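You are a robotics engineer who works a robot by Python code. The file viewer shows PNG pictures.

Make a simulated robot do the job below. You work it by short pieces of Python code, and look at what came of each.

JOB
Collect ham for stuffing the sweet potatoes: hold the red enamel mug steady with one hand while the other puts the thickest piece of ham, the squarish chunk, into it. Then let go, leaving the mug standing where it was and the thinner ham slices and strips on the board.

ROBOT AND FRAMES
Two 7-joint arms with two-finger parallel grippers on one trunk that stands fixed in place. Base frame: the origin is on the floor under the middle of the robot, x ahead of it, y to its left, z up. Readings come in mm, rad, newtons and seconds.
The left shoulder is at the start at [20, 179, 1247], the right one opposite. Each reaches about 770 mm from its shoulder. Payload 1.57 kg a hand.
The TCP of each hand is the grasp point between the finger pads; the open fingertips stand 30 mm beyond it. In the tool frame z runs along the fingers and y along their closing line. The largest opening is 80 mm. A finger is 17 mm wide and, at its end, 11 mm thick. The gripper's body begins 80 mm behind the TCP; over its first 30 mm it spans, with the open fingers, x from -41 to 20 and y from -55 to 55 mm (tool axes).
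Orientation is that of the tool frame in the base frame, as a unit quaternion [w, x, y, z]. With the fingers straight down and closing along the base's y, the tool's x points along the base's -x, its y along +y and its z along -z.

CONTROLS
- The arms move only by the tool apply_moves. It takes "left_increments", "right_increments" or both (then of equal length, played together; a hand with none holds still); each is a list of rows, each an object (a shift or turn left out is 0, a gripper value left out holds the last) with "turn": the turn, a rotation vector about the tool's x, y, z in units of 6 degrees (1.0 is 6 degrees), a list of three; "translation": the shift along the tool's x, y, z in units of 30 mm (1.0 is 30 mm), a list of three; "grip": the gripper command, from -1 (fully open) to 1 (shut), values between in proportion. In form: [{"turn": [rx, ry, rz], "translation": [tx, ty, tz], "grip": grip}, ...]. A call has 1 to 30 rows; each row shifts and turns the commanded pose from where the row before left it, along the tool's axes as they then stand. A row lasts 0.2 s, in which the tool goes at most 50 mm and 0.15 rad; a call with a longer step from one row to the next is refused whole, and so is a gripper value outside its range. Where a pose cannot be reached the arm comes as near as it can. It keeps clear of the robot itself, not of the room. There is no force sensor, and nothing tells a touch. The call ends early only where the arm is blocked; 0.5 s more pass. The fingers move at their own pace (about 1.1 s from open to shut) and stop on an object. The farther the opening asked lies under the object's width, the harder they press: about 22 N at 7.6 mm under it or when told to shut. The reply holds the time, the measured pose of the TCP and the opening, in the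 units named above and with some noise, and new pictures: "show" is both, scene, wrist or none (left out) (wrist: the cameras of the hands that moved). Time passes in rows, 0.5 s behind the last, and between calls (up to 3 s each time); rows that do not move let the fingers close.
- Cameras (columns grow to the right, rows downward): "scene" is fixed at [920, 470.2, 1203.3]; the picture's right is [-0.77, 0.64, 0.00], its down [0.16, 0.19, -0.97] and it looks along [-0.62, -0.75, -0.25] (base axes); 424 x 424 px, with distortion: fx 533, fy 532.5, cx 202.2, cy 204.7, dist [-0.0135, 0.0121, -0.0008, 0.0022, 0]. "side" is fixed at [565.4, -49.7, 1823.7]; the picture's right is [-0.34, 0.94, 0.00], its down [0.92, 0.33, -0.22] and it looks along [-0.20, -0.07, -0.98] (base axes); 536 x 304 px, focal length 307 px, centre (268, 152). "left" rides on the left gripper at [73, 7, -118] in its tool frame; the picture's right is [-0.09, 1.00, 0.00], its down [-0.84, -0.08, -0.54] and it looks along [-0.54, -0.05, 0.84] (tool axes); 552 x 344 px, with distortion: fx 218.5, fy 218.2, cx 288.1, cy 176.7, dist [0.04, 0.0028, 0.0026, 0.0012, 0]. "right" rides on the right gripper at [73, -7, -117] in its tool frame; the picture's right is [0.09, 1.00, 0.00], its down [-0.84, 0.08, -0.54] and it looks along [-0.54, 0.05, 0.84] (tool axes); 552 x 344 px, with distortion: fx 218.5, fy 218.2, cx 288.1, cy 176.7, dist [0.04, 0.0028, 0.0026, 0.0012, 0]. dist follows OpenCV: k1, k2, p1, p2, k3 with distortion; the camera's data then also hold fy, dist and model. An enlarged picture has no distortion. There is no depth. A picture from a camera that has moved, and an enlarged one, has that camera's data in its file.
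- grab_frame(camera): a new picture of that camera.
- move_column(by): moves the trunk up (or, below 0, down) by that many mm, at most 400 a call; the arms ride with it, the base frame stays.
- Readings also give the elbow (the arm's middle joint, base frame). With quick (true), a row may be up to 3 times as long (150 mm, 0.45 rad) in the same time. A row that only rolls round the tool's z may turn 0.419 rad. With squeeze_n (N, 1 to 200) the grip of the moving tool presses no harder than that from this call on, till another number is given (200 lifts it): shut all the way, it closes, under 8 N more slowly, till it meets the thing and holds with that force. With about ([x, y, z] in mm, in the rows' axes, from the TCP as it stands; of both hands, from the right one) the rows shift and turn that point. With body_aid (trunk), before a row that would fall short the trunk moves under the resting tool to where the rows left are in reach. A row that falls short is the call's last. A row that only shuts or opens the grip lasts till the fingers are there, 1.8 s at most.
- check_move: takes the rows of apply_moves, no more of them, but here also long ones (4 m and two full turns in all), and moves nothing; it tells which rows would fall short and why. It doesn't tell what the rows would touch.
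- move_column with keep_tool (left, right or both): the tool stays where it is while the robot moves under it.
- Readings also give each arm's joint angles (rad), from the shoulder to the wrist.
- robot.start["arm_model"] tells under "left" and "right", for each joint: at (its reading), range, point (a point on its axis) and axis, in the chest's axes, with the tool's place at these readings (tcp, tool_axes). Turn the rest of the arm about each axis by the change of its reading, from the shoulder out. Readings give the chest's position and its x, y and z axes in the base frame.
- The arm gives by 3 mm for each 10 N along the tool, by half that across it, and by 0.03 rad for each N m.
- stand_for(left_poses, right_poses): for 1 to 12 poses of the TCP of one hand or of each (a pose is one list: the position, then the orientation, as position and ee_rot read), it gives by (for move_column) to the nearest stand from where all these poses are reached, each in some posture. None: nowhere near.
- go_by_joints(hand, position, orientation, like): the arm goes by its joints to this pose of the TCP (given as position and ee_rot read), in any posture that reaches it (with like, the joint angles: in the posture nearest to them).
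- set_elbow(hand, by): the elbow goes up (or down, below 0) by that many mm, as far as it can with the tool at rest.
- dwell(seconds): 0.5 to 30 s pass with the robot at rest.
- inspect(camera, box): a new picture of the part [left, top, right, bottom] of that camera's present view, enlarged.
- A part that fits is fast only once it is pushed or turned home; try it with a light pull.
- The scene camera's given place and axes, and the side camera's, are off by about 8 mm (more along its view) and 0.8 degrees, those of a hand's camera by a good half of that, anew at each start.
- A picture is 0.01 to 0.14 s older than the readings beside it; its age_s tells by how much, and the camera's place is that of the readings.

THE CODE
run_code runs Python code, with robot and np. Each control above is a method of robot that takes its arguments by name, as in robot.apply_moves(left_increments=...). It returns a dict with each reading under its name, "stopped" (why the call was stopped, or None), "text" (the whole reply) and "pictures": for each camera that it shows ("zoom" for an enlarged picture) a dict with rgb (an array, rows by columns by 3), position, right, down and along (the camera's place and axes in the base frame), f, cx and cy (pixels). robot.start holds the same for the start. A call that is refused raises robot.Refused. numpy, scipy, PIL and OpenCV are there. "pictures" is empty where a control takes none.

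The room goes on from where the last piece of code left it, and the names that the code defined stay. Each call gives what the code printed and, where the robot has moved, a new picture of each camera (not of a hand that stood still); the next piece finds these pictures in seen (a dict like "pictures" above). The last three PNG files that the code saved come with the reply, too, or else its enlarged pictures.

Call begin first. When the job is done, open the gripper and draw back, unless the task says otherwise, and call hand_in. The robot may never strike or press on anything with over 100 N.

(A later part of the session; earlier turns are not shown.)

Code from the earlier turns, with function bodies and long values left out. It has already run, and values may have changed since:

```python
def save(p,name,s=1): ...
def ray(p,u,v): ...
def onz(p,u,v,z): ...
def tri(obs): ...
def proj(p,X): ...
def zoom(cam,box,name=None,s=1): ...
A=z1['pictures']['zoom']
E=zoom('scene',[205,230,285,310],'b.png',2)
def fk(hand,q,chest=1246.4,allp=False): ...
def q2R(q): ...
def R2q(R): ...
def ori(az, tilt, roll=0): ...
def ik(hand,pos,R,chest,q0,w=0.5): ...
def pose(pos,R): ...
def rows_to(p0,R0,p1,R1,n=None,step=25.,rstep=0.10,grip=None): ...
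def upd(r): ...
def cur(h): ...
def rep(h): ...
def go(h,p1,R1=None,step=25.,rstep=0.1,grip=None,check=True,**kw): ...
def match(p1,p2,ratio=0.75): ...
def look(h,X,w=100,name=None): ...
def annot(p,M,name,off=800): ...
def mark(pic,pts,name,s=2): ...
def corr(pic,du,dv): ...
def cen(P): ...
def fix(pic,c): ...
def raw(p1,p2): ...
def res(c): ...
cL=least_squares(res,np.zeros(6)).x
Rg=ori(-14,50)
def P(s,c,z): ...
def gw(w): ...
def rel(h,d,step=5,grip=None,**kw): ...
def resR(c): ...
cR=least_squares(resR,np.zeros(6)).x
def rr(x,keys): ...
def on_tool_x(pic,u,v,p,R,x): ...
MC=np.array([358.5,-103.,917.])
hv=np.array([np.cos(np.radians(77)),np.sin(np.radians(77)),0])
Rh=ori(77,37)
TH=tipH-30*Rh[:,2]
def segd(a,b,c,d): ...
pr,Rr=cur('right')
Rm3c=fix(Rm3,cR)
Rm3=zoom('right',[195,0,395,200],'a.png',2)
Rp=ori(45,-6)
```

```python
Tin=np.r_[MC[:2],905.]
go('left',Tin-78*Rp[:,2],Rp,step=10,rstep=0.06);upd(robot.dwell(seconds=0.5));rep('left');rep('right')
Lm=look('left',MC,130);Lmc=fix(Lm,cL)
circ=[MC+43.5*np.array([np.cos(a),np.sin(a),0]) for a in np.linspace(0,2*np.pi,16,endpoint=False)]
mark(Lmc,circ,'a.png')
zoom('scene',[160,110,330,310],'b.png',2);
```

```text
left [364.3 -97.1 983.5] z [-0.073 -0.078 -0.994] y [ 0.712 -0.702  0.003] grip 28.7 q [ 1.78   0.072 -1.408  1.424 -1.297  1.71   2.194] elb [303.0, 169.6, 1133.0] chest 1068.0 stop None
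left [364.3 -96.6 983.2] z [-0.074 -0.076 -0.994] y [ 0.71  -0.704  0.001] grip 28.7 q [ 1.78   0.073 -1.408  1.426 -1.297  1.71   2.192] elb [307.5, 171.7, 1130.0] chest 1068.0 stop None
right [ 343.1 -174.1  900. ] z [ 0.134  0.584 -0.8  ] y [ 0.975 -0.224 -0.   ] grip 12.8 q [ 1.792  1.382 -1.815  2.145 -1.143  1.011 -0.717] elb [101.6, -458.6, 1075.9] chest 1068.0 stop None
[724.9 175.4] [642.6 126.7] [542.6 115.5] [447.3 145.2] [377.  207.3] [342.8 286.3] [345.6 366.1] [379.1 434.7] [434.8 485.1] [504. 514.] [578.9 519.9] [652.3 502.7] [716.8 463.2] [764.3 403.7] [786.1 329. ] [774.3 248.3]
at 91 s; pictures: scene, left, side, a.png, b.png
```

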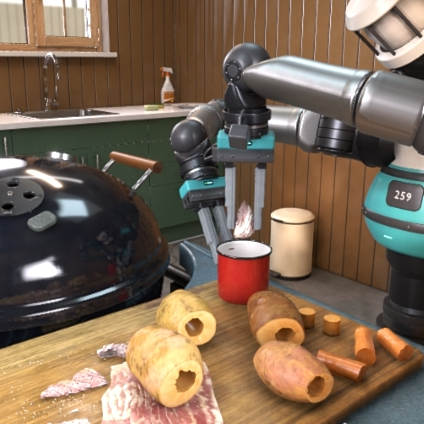

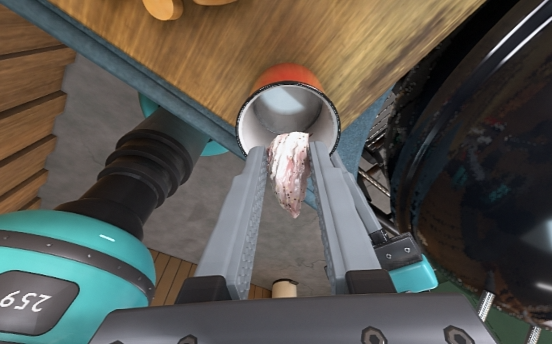

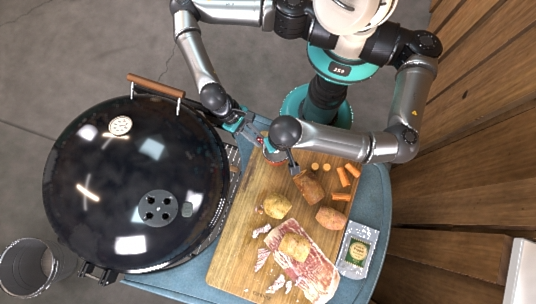

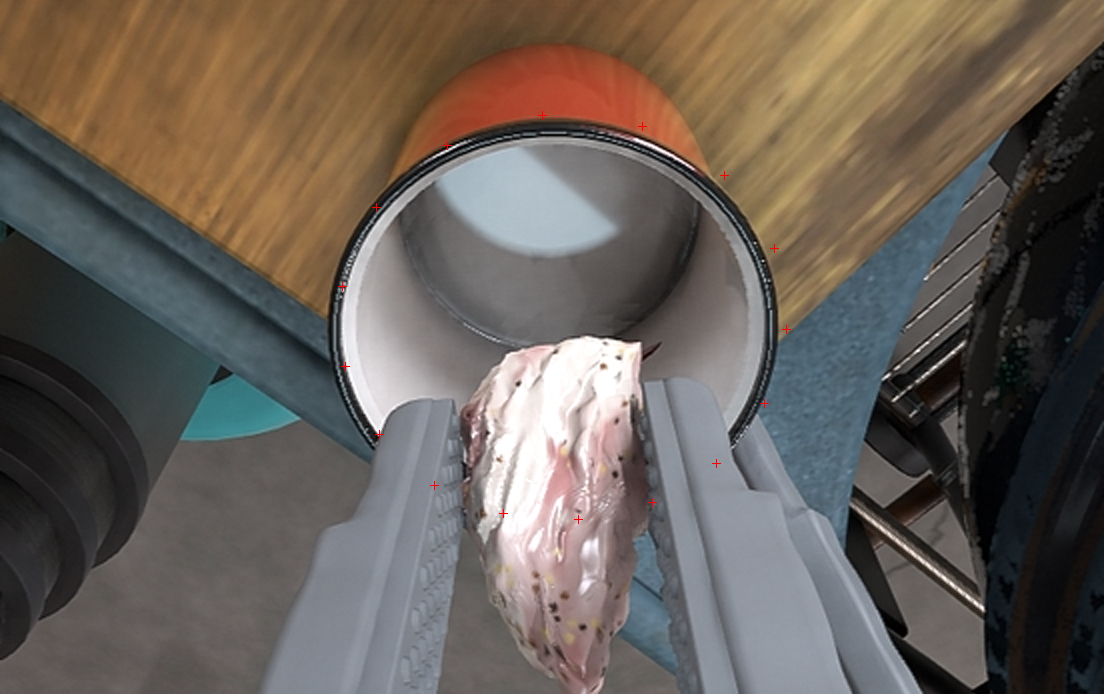

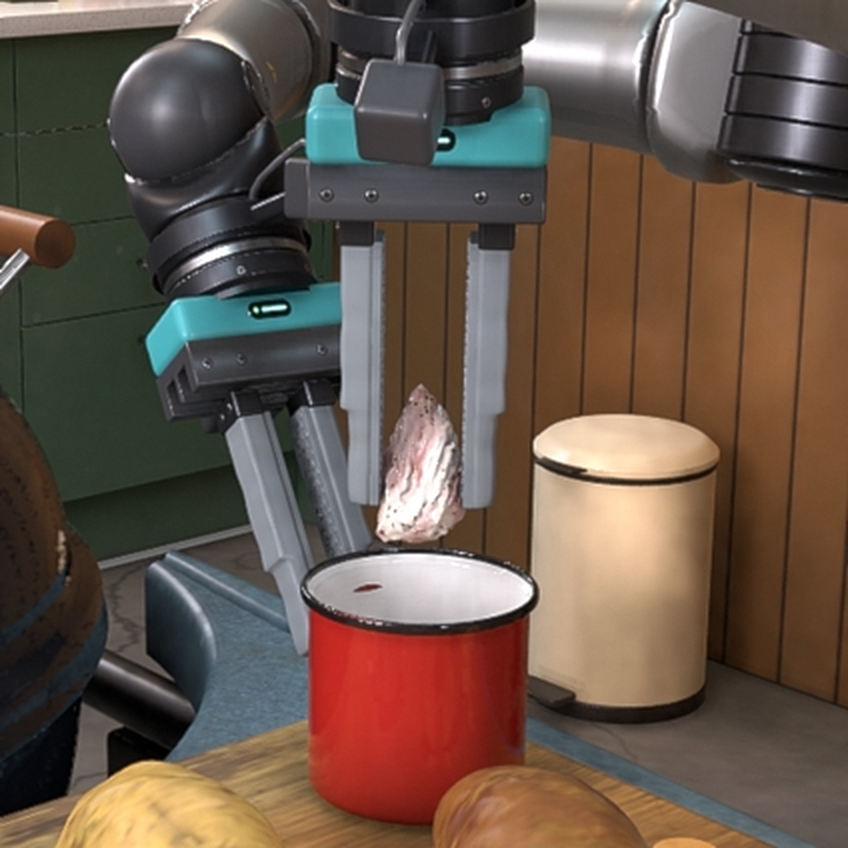

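```python
Tin=np.r_[MC[:2],905.]-1.5*Rp[:,1]
go('left',Tin-30*Rp[:,2],Rp,step=7)
go('left',Tin+10*Rp[:,2],Rp,step=5);upd(robot.dwell(seconds=0.5));rep('left');rep('right')
look('left',MC-[0,0,25],130,'a.png')
zoom('scene',[160,140,330,310],'b.png',2)
zoom('right',[195,0,395,200],'c.png',2);
```

```text
left [359.2 -99.7 934. ] z [-0.075 -0.076 -0.994] y [ 0.704 -0.711  0.002] grip 28.7 q [ 1.698  0.087 -1.47   1.504 -1.365  1.625  2.22 ] elb [310.4, 177.1, 1106.8] chest 1068.0 stop None
left [ 356.4 -103.6  896.6] z [-0.074 -0.076 -0.994] y [ 0.712 -0.702  0.001] grip 28.7 q [ 1.634  0.087 -1.524  1.534 -1.426  1.56   2.243] elb [310.6, 175.5, 1089.3] chest 1068.0 stop None
left [ 356.3 -103.8  896.7] z [-0.076 -0.077 -0.994] y [ 0.71  -0.704  0.   ] grip 28.7 q [ 1.634  0.087 -1.522  1.534 -1.426  1.56   2.243] elb [310.6, 175.5, 1089.3] chest 1068.0 stop None
right [ 343.1 -174.1  900.1] z [ 0.134  0.584 -0.8  ] y [ 0.975 -0.224 -0.   ] grip 12.8 q [ 1.792  1.382 -1.815  2.145 -1.143  1.011 -0.717] elb [101.6, -458.6, 1075.9] chest 1068.0 stop None
at 99 s; pictures: scene, left, side, a.png, b.png, c.png
```

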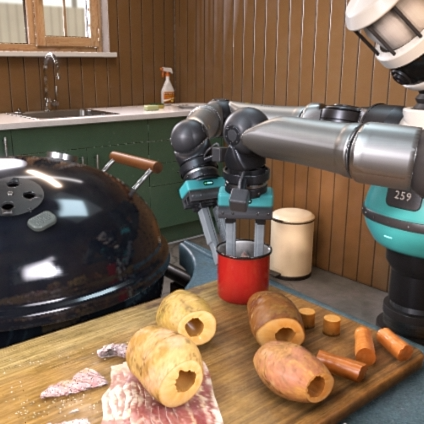

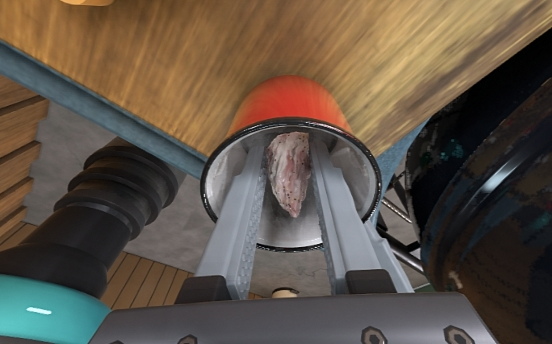

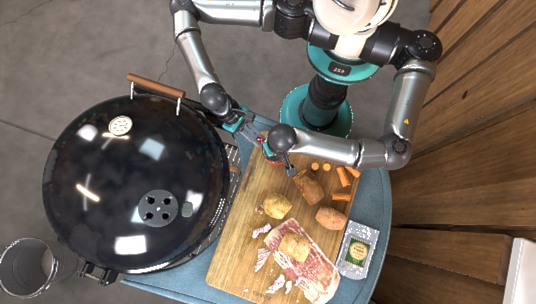

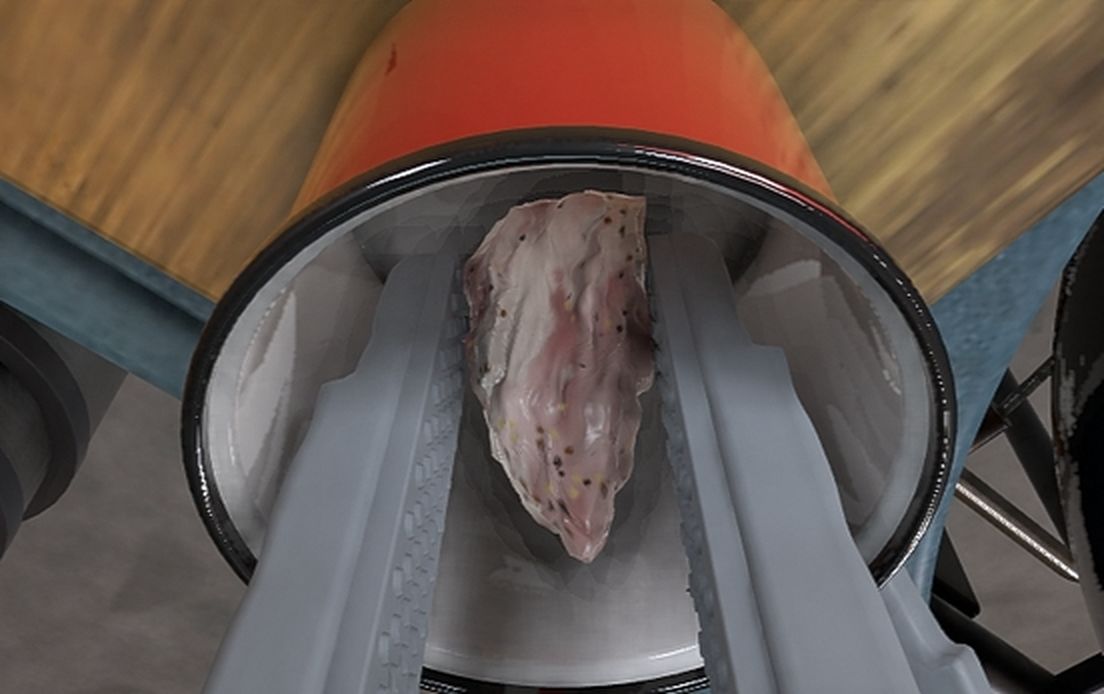

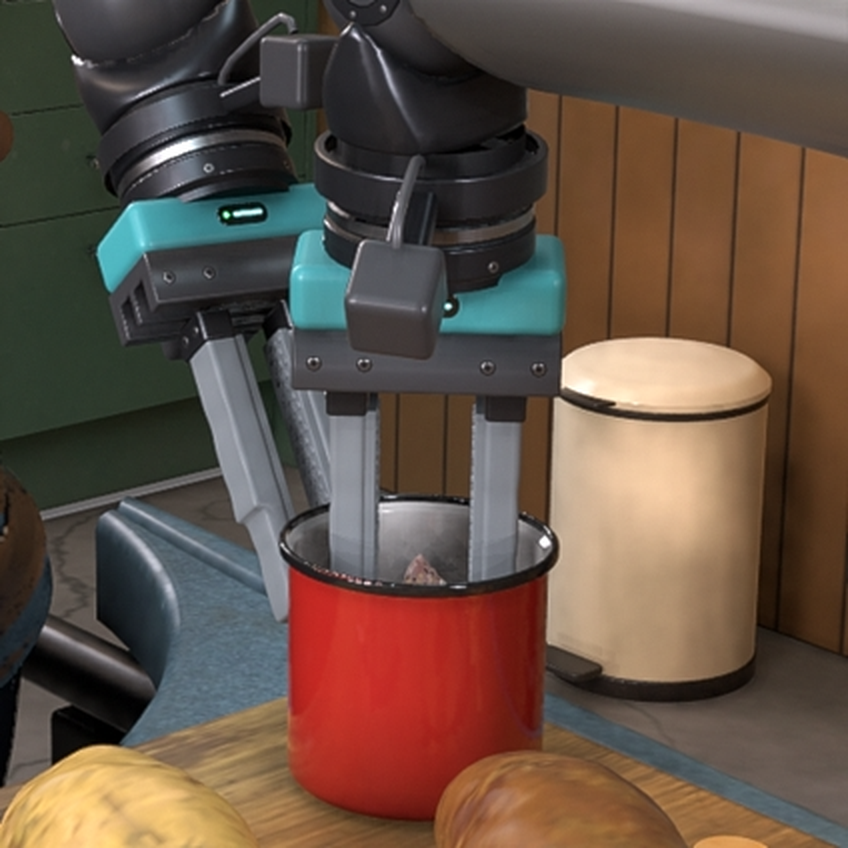

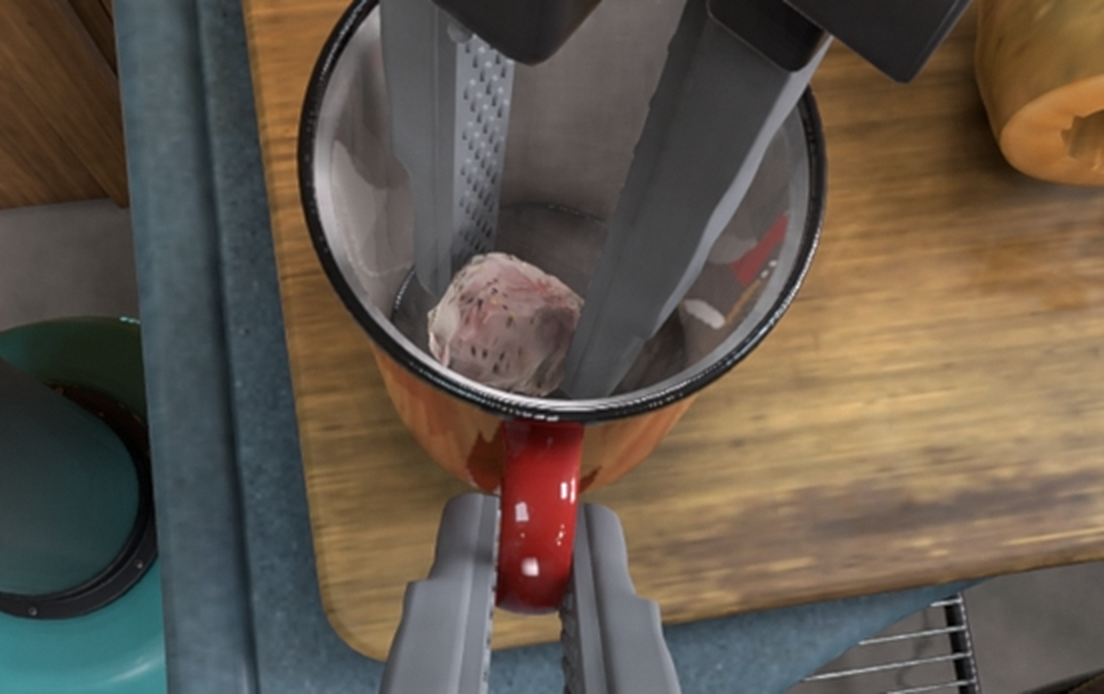

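```python
rel('left',1.5*Rp[:,1]+3*Rp[:,0]+8*Rp[:,2],step=3)
r=upd(robot.apply_moves(left_increments=[{'grip':gw(37)},{},{'grip':gw(45)},{},{},{}]));rep('left');rep('right')
look('left',MC-[0,0,25],130,'a.png')
zoom('scene',[160,140,330,310],'b.png',2)
zoom('right',[195,0,395,200],'c.png',2);
```

```text
left [ 359.6 -101.8  887.2] z [-0.076 -0.077 -0.994] y [ 0.71  -0.704  0.   ] grip 28.7 q [ 1.62   0.089 -1.534  1.529 -1.438  1.548  2.232] elb [311.7, 177.6, 1082.2] chest 1068.0 stop None
left [ 359.8 -102.   887.2] z [-0.075 -0.079 -0.994] y [ 0.71  -0.704  0.002] grip 41.9 q [ 1.62   0.089 -1.534  1.527 -1.44   1.548  2.232] elb [311.7, 177.6, 1082.2] chest 1068.0 stop None
right [ 342.9 -173.9  900. ] z [ 0.13   0.585 -0.801] y [ 0.976 -0.219 -0.002] grip 12.8 q [ 1.792  1.382 -1.815  2.145 -1.141  1.011 -0.719] elb [101.6, -458.6, 1075.9] chest 1068.0 stop None
at 103 s; pictures: scene, left, side, a.png, b.png, c.png
```

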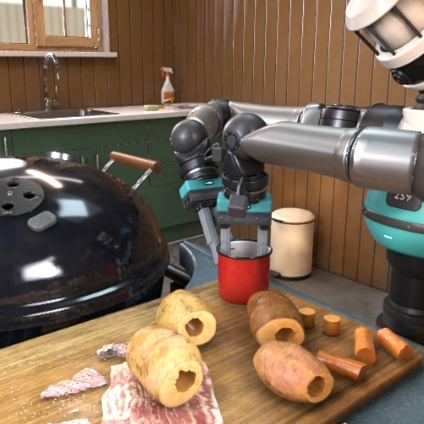

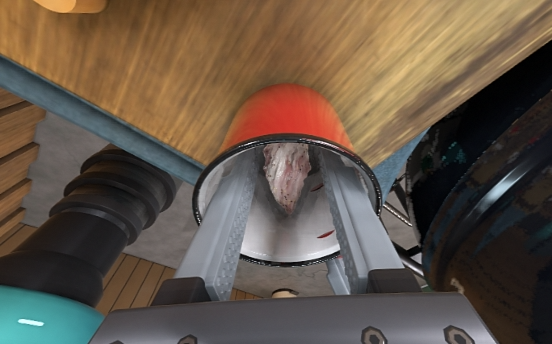

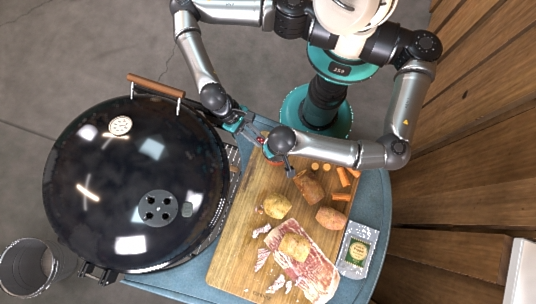

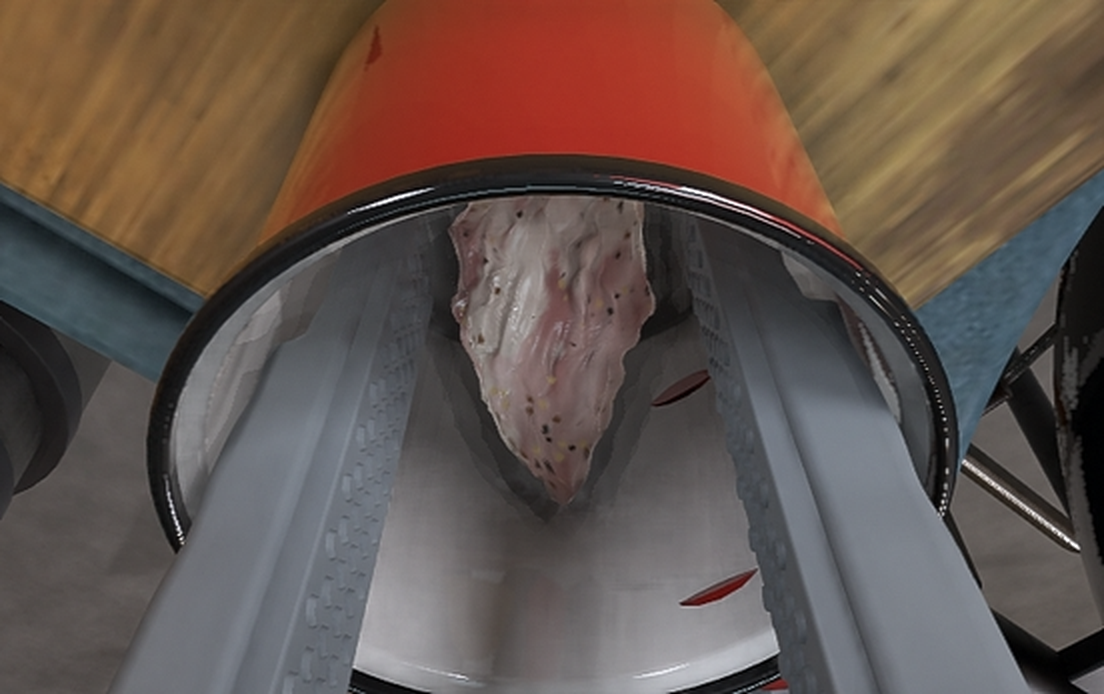

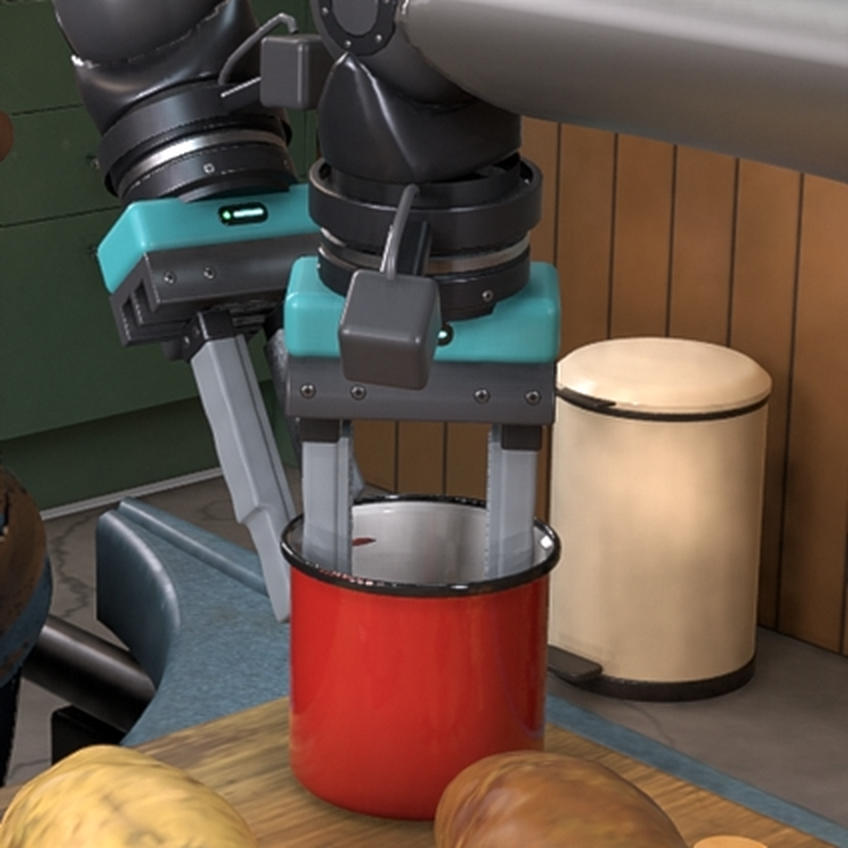

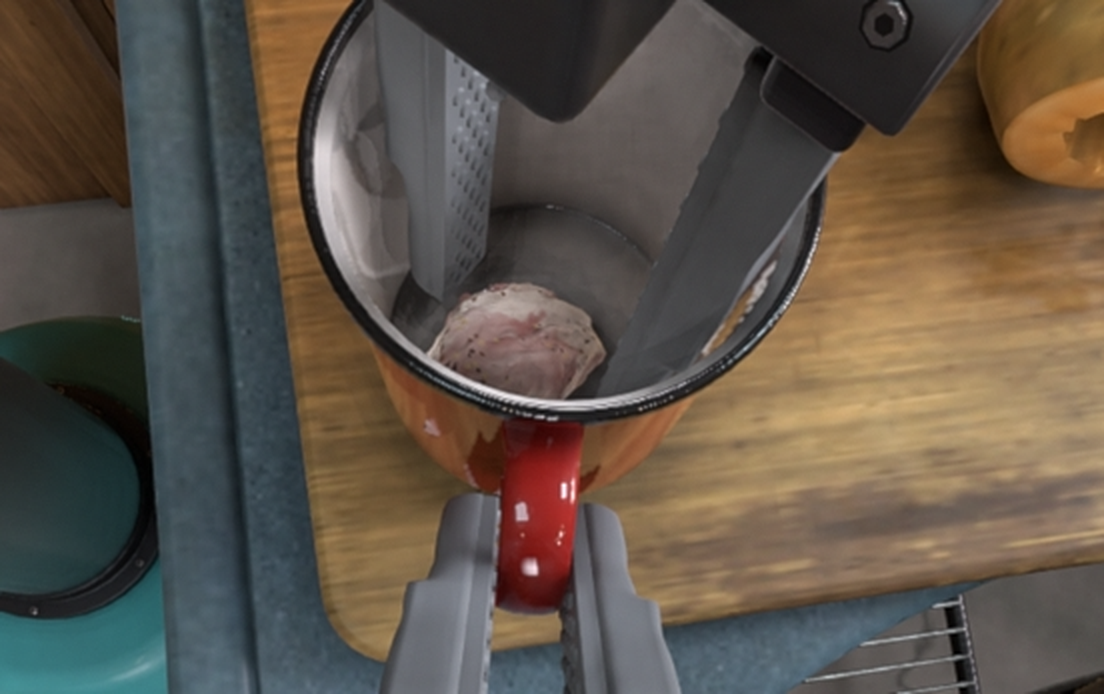

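```python
r=upd(robot.apply_moves(left_increments=[{'grip':gw(38)},{}]));rep('left')
rel('left',-30*Rp[:,2],step=4)
rel('left',-75*Rp[:,2],step=8);upd(robot.dwell(seconds=1));rep('right')
look('left',MC-[0,0,35],110,'a.png')
zoom('right',[195,0,395,200],'c.png',2);
```

```text
left [ 359.7 -101.9  887.2] z [-0.076 -0.077 -0.994] y [ 0.71  -0.704  0.   ] grip 38.0 q [ 1.62   0.089 -1.534  1.527 -1.44   1.548  2.232] elb [311.7, 177.6, 1082.2] chest 1068.0 stop None
left [ 360.7 -101.1  915.9] z [-0.076 -0.077 -0.994] y [ 0.71  -0.704  0.   ] grip 38.0 q [ 1.67   0.087 -1.494  1.506 -1.393  1.595  2.222] elb [309.2, 178.0, 1101.0] chest 1068.0 stop None
left [366.7 -94.7 990.7] z [-0.074 -0.076 -0.994] y [ 0.711 -0.703  0.001] grip 38.0 q [ 1.796  0.073 -1.405  1.407 -1.285  1.723  2.178] elb [304.9, 171.9, 1136.7] chest 1068.0 stop None
right [ 343.1 -174.1  900.1] z [ 0.132  0.584 -0.801] y [ 0.975 -0.223 -0.002] grip 12.8 q [ 1.792  1.384 -1.815  2.145 -1.143  1.011 -0.717] elb [101.6, -458.6, 1075.9] chest 1068.0 stop None
at 113 s; pictures: scene, left, side, a.png, c.png
```

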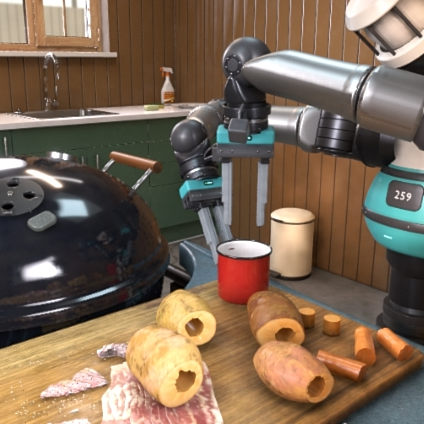

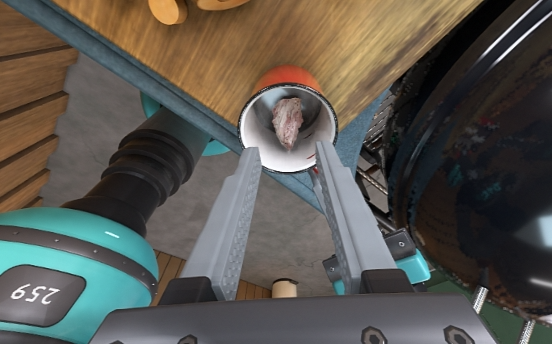

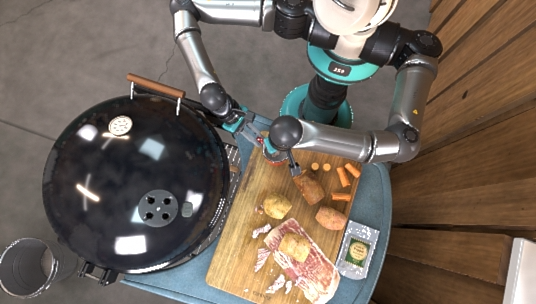

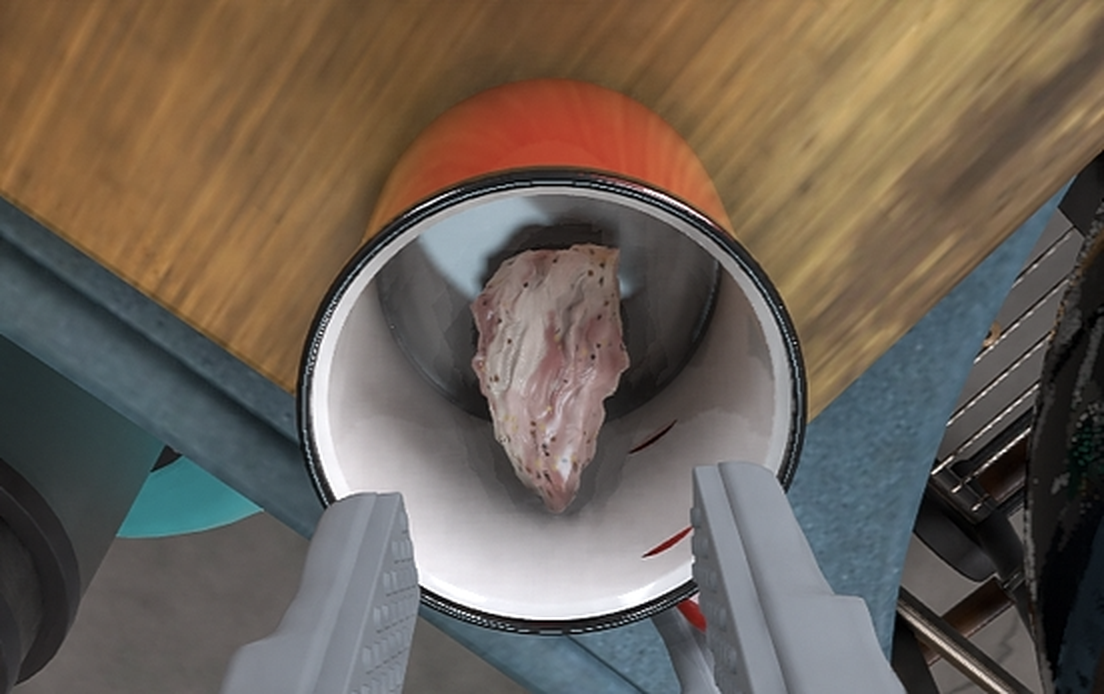

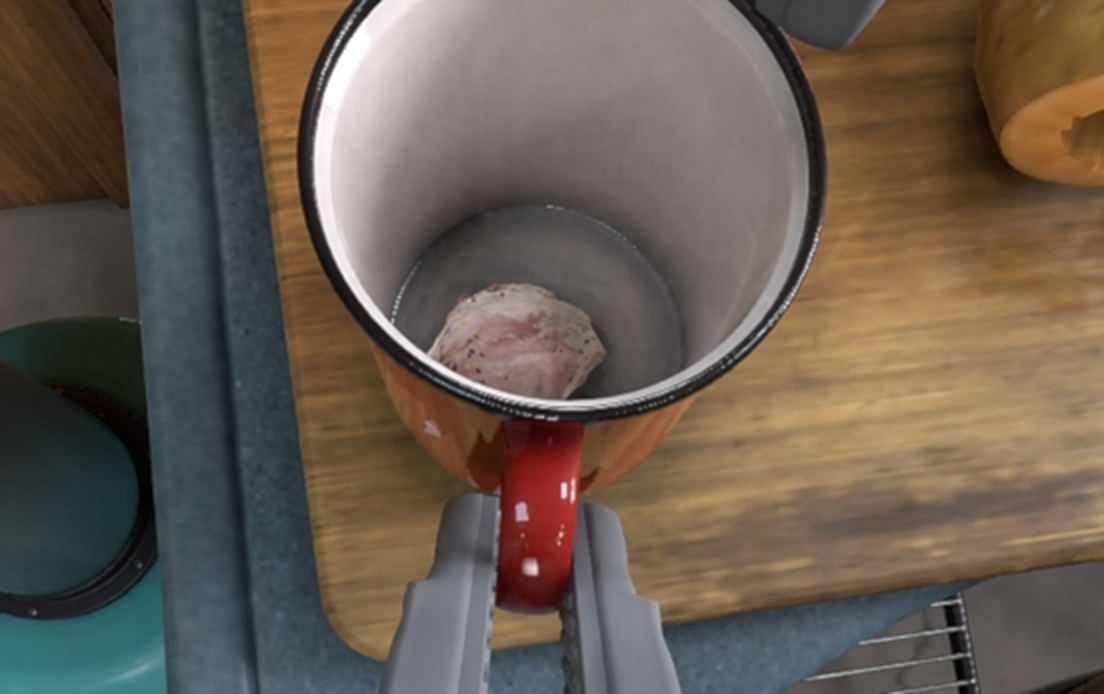

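```python
go('left',[400,40,1020],ori(30,5),step=15,grip=-1)
r=upd(robot.apply_moves(right_increments=[{'grip':gw(25)},{'grip':gw(48)},{},{}]));rep('right')
rel('right',-45*Rh[:,2],step=6)
rel('right',[-5,-15,70],step=12)
upd(robot.apply_moves(right_increments=[{'grip':-1},{}]))
upd(robot.move_column(by=170));upd(robot.dwell(seconds=2));rep('left');rep('right')
E2=zoom('scene',[205,230,285,310])
save(np.hstack([E['rgb'],E2['rgb']]),'a.png')
A2=zoom('side',[200,120,380,304])
save(np.vstack([A['rgb'],A2['rgb']]),'b.png',1.6)
look('right',[500,-80,860],130,'c.png');
```

```text
left [ 397.7   40.3 1020.9] z [ 0.074  0.047 -0.996] y [ 0.495 -0.869 -0.004] grip 80.1 q [ 1.967  0.421 -1.545  1.637 -1.281  1.751  1.756] elb [276.3, 271.8, 1175.1] chest 1070.2 stop None
right [ 343.4 -173.3  898.8] z [ 0.133  0.585 -0.8  ] y [ 0.975 -0.221  0.   ] grip 48.1 q [ 1.799  1.382 -1.827  2.145 -1.145  1.005 -0.719] elb [101.8, -458.7, 1078.5] chest 1070.1 stop None
right [ 337.1 -198.9  934.5] z [ 0.132  0.586 -0.8  ] y [ 0.975 -0.22  -0.001] grip 48.1 q [ 1.859  1.454 -1.752  2.115 -1.059  1.154 -0.761] elb [82.2, -463.1, 1081.4] chest 1070.1 stop None
right [ 331.2 -216.4 1004.7] z [ 0.132  0.584 -0.801] y [ 0.975 -0.223 -0.002] grip 48.1 q [ 1.962  1.447 -1.614  2.042 -0.948  1.363 -0.707] elb [77.8, -467.4, 1091.9] chest 1070.1 stop None
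left [ 399.6   39.8 1189.9] z [ 0.076  0.047 -0.996] y [ 0.497 -0.867 -0.003] grip 80.1 q [ 1.965  0.419 -1.532  1.632 -1.283  1.763  1.758] elb [274.4, 272.3, 1344.8] chest 1237.1 stop None
right [ 331.4 -215.3 1175.1] z [ 0.132  0.584 -0.801] y [ 0.975 -0.223 -0.002] grip 80.3 q [ 2.03   1.445 -1.681  2.04  -0.939  1.361 -0.709] elb [80.1, -465.2, 1263.9] chest 1237.1 stop None
at 130 s; pictures: scene, right, left, side, a.png, b.png, c.png
```

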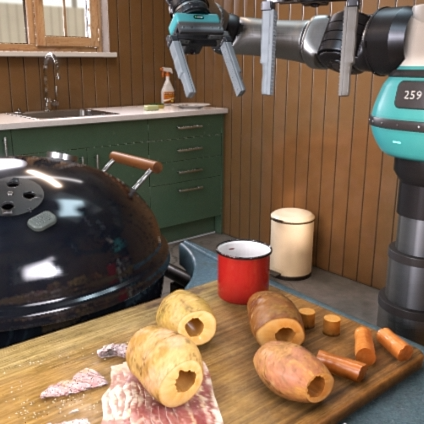

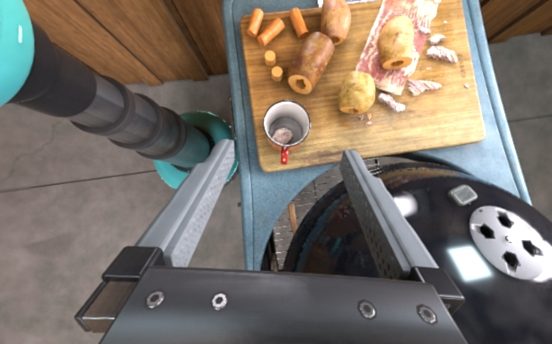

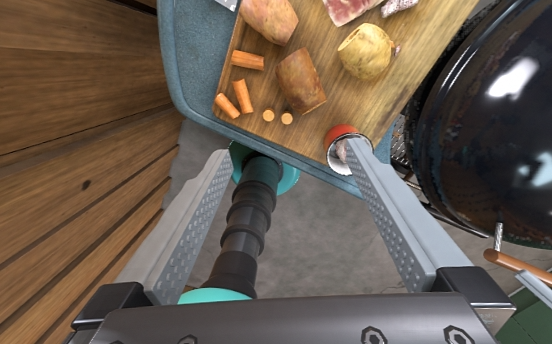

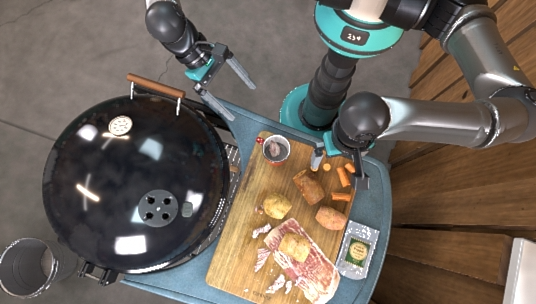

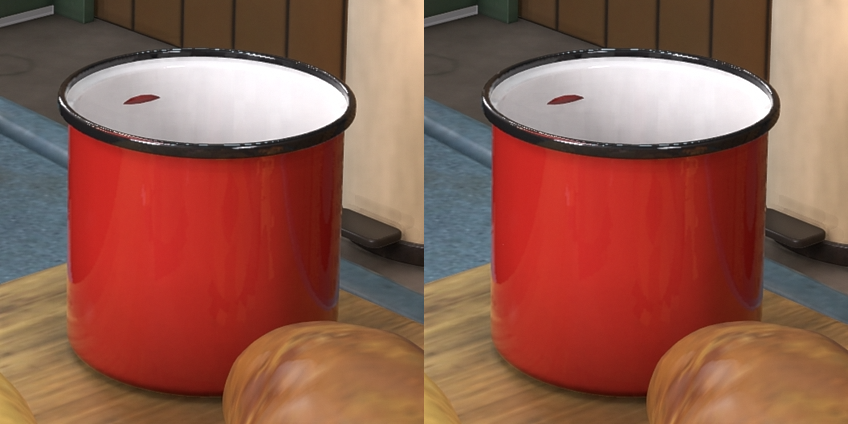

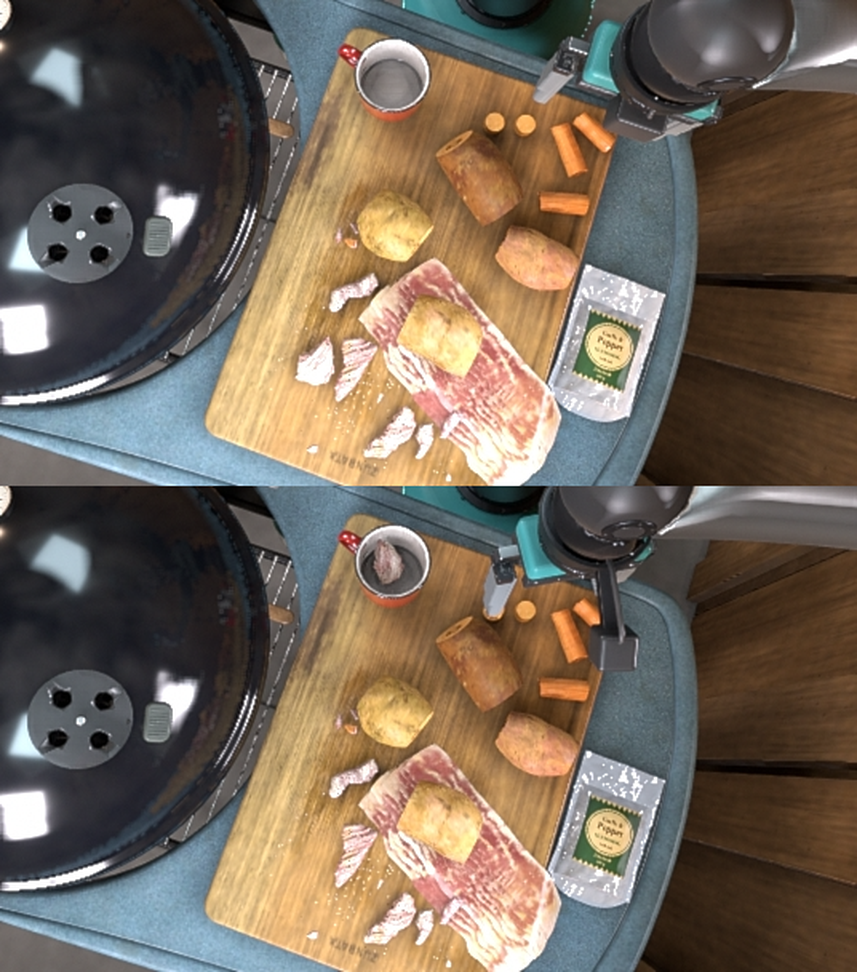

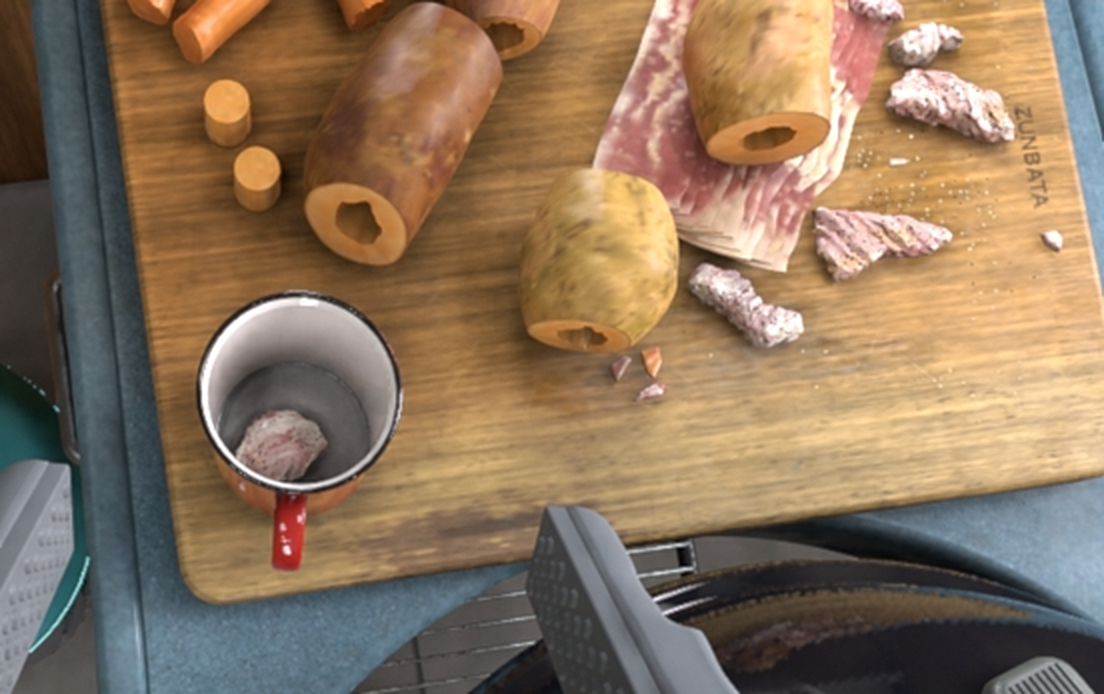

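Request:
hand_in()

```text
Handed in.
```

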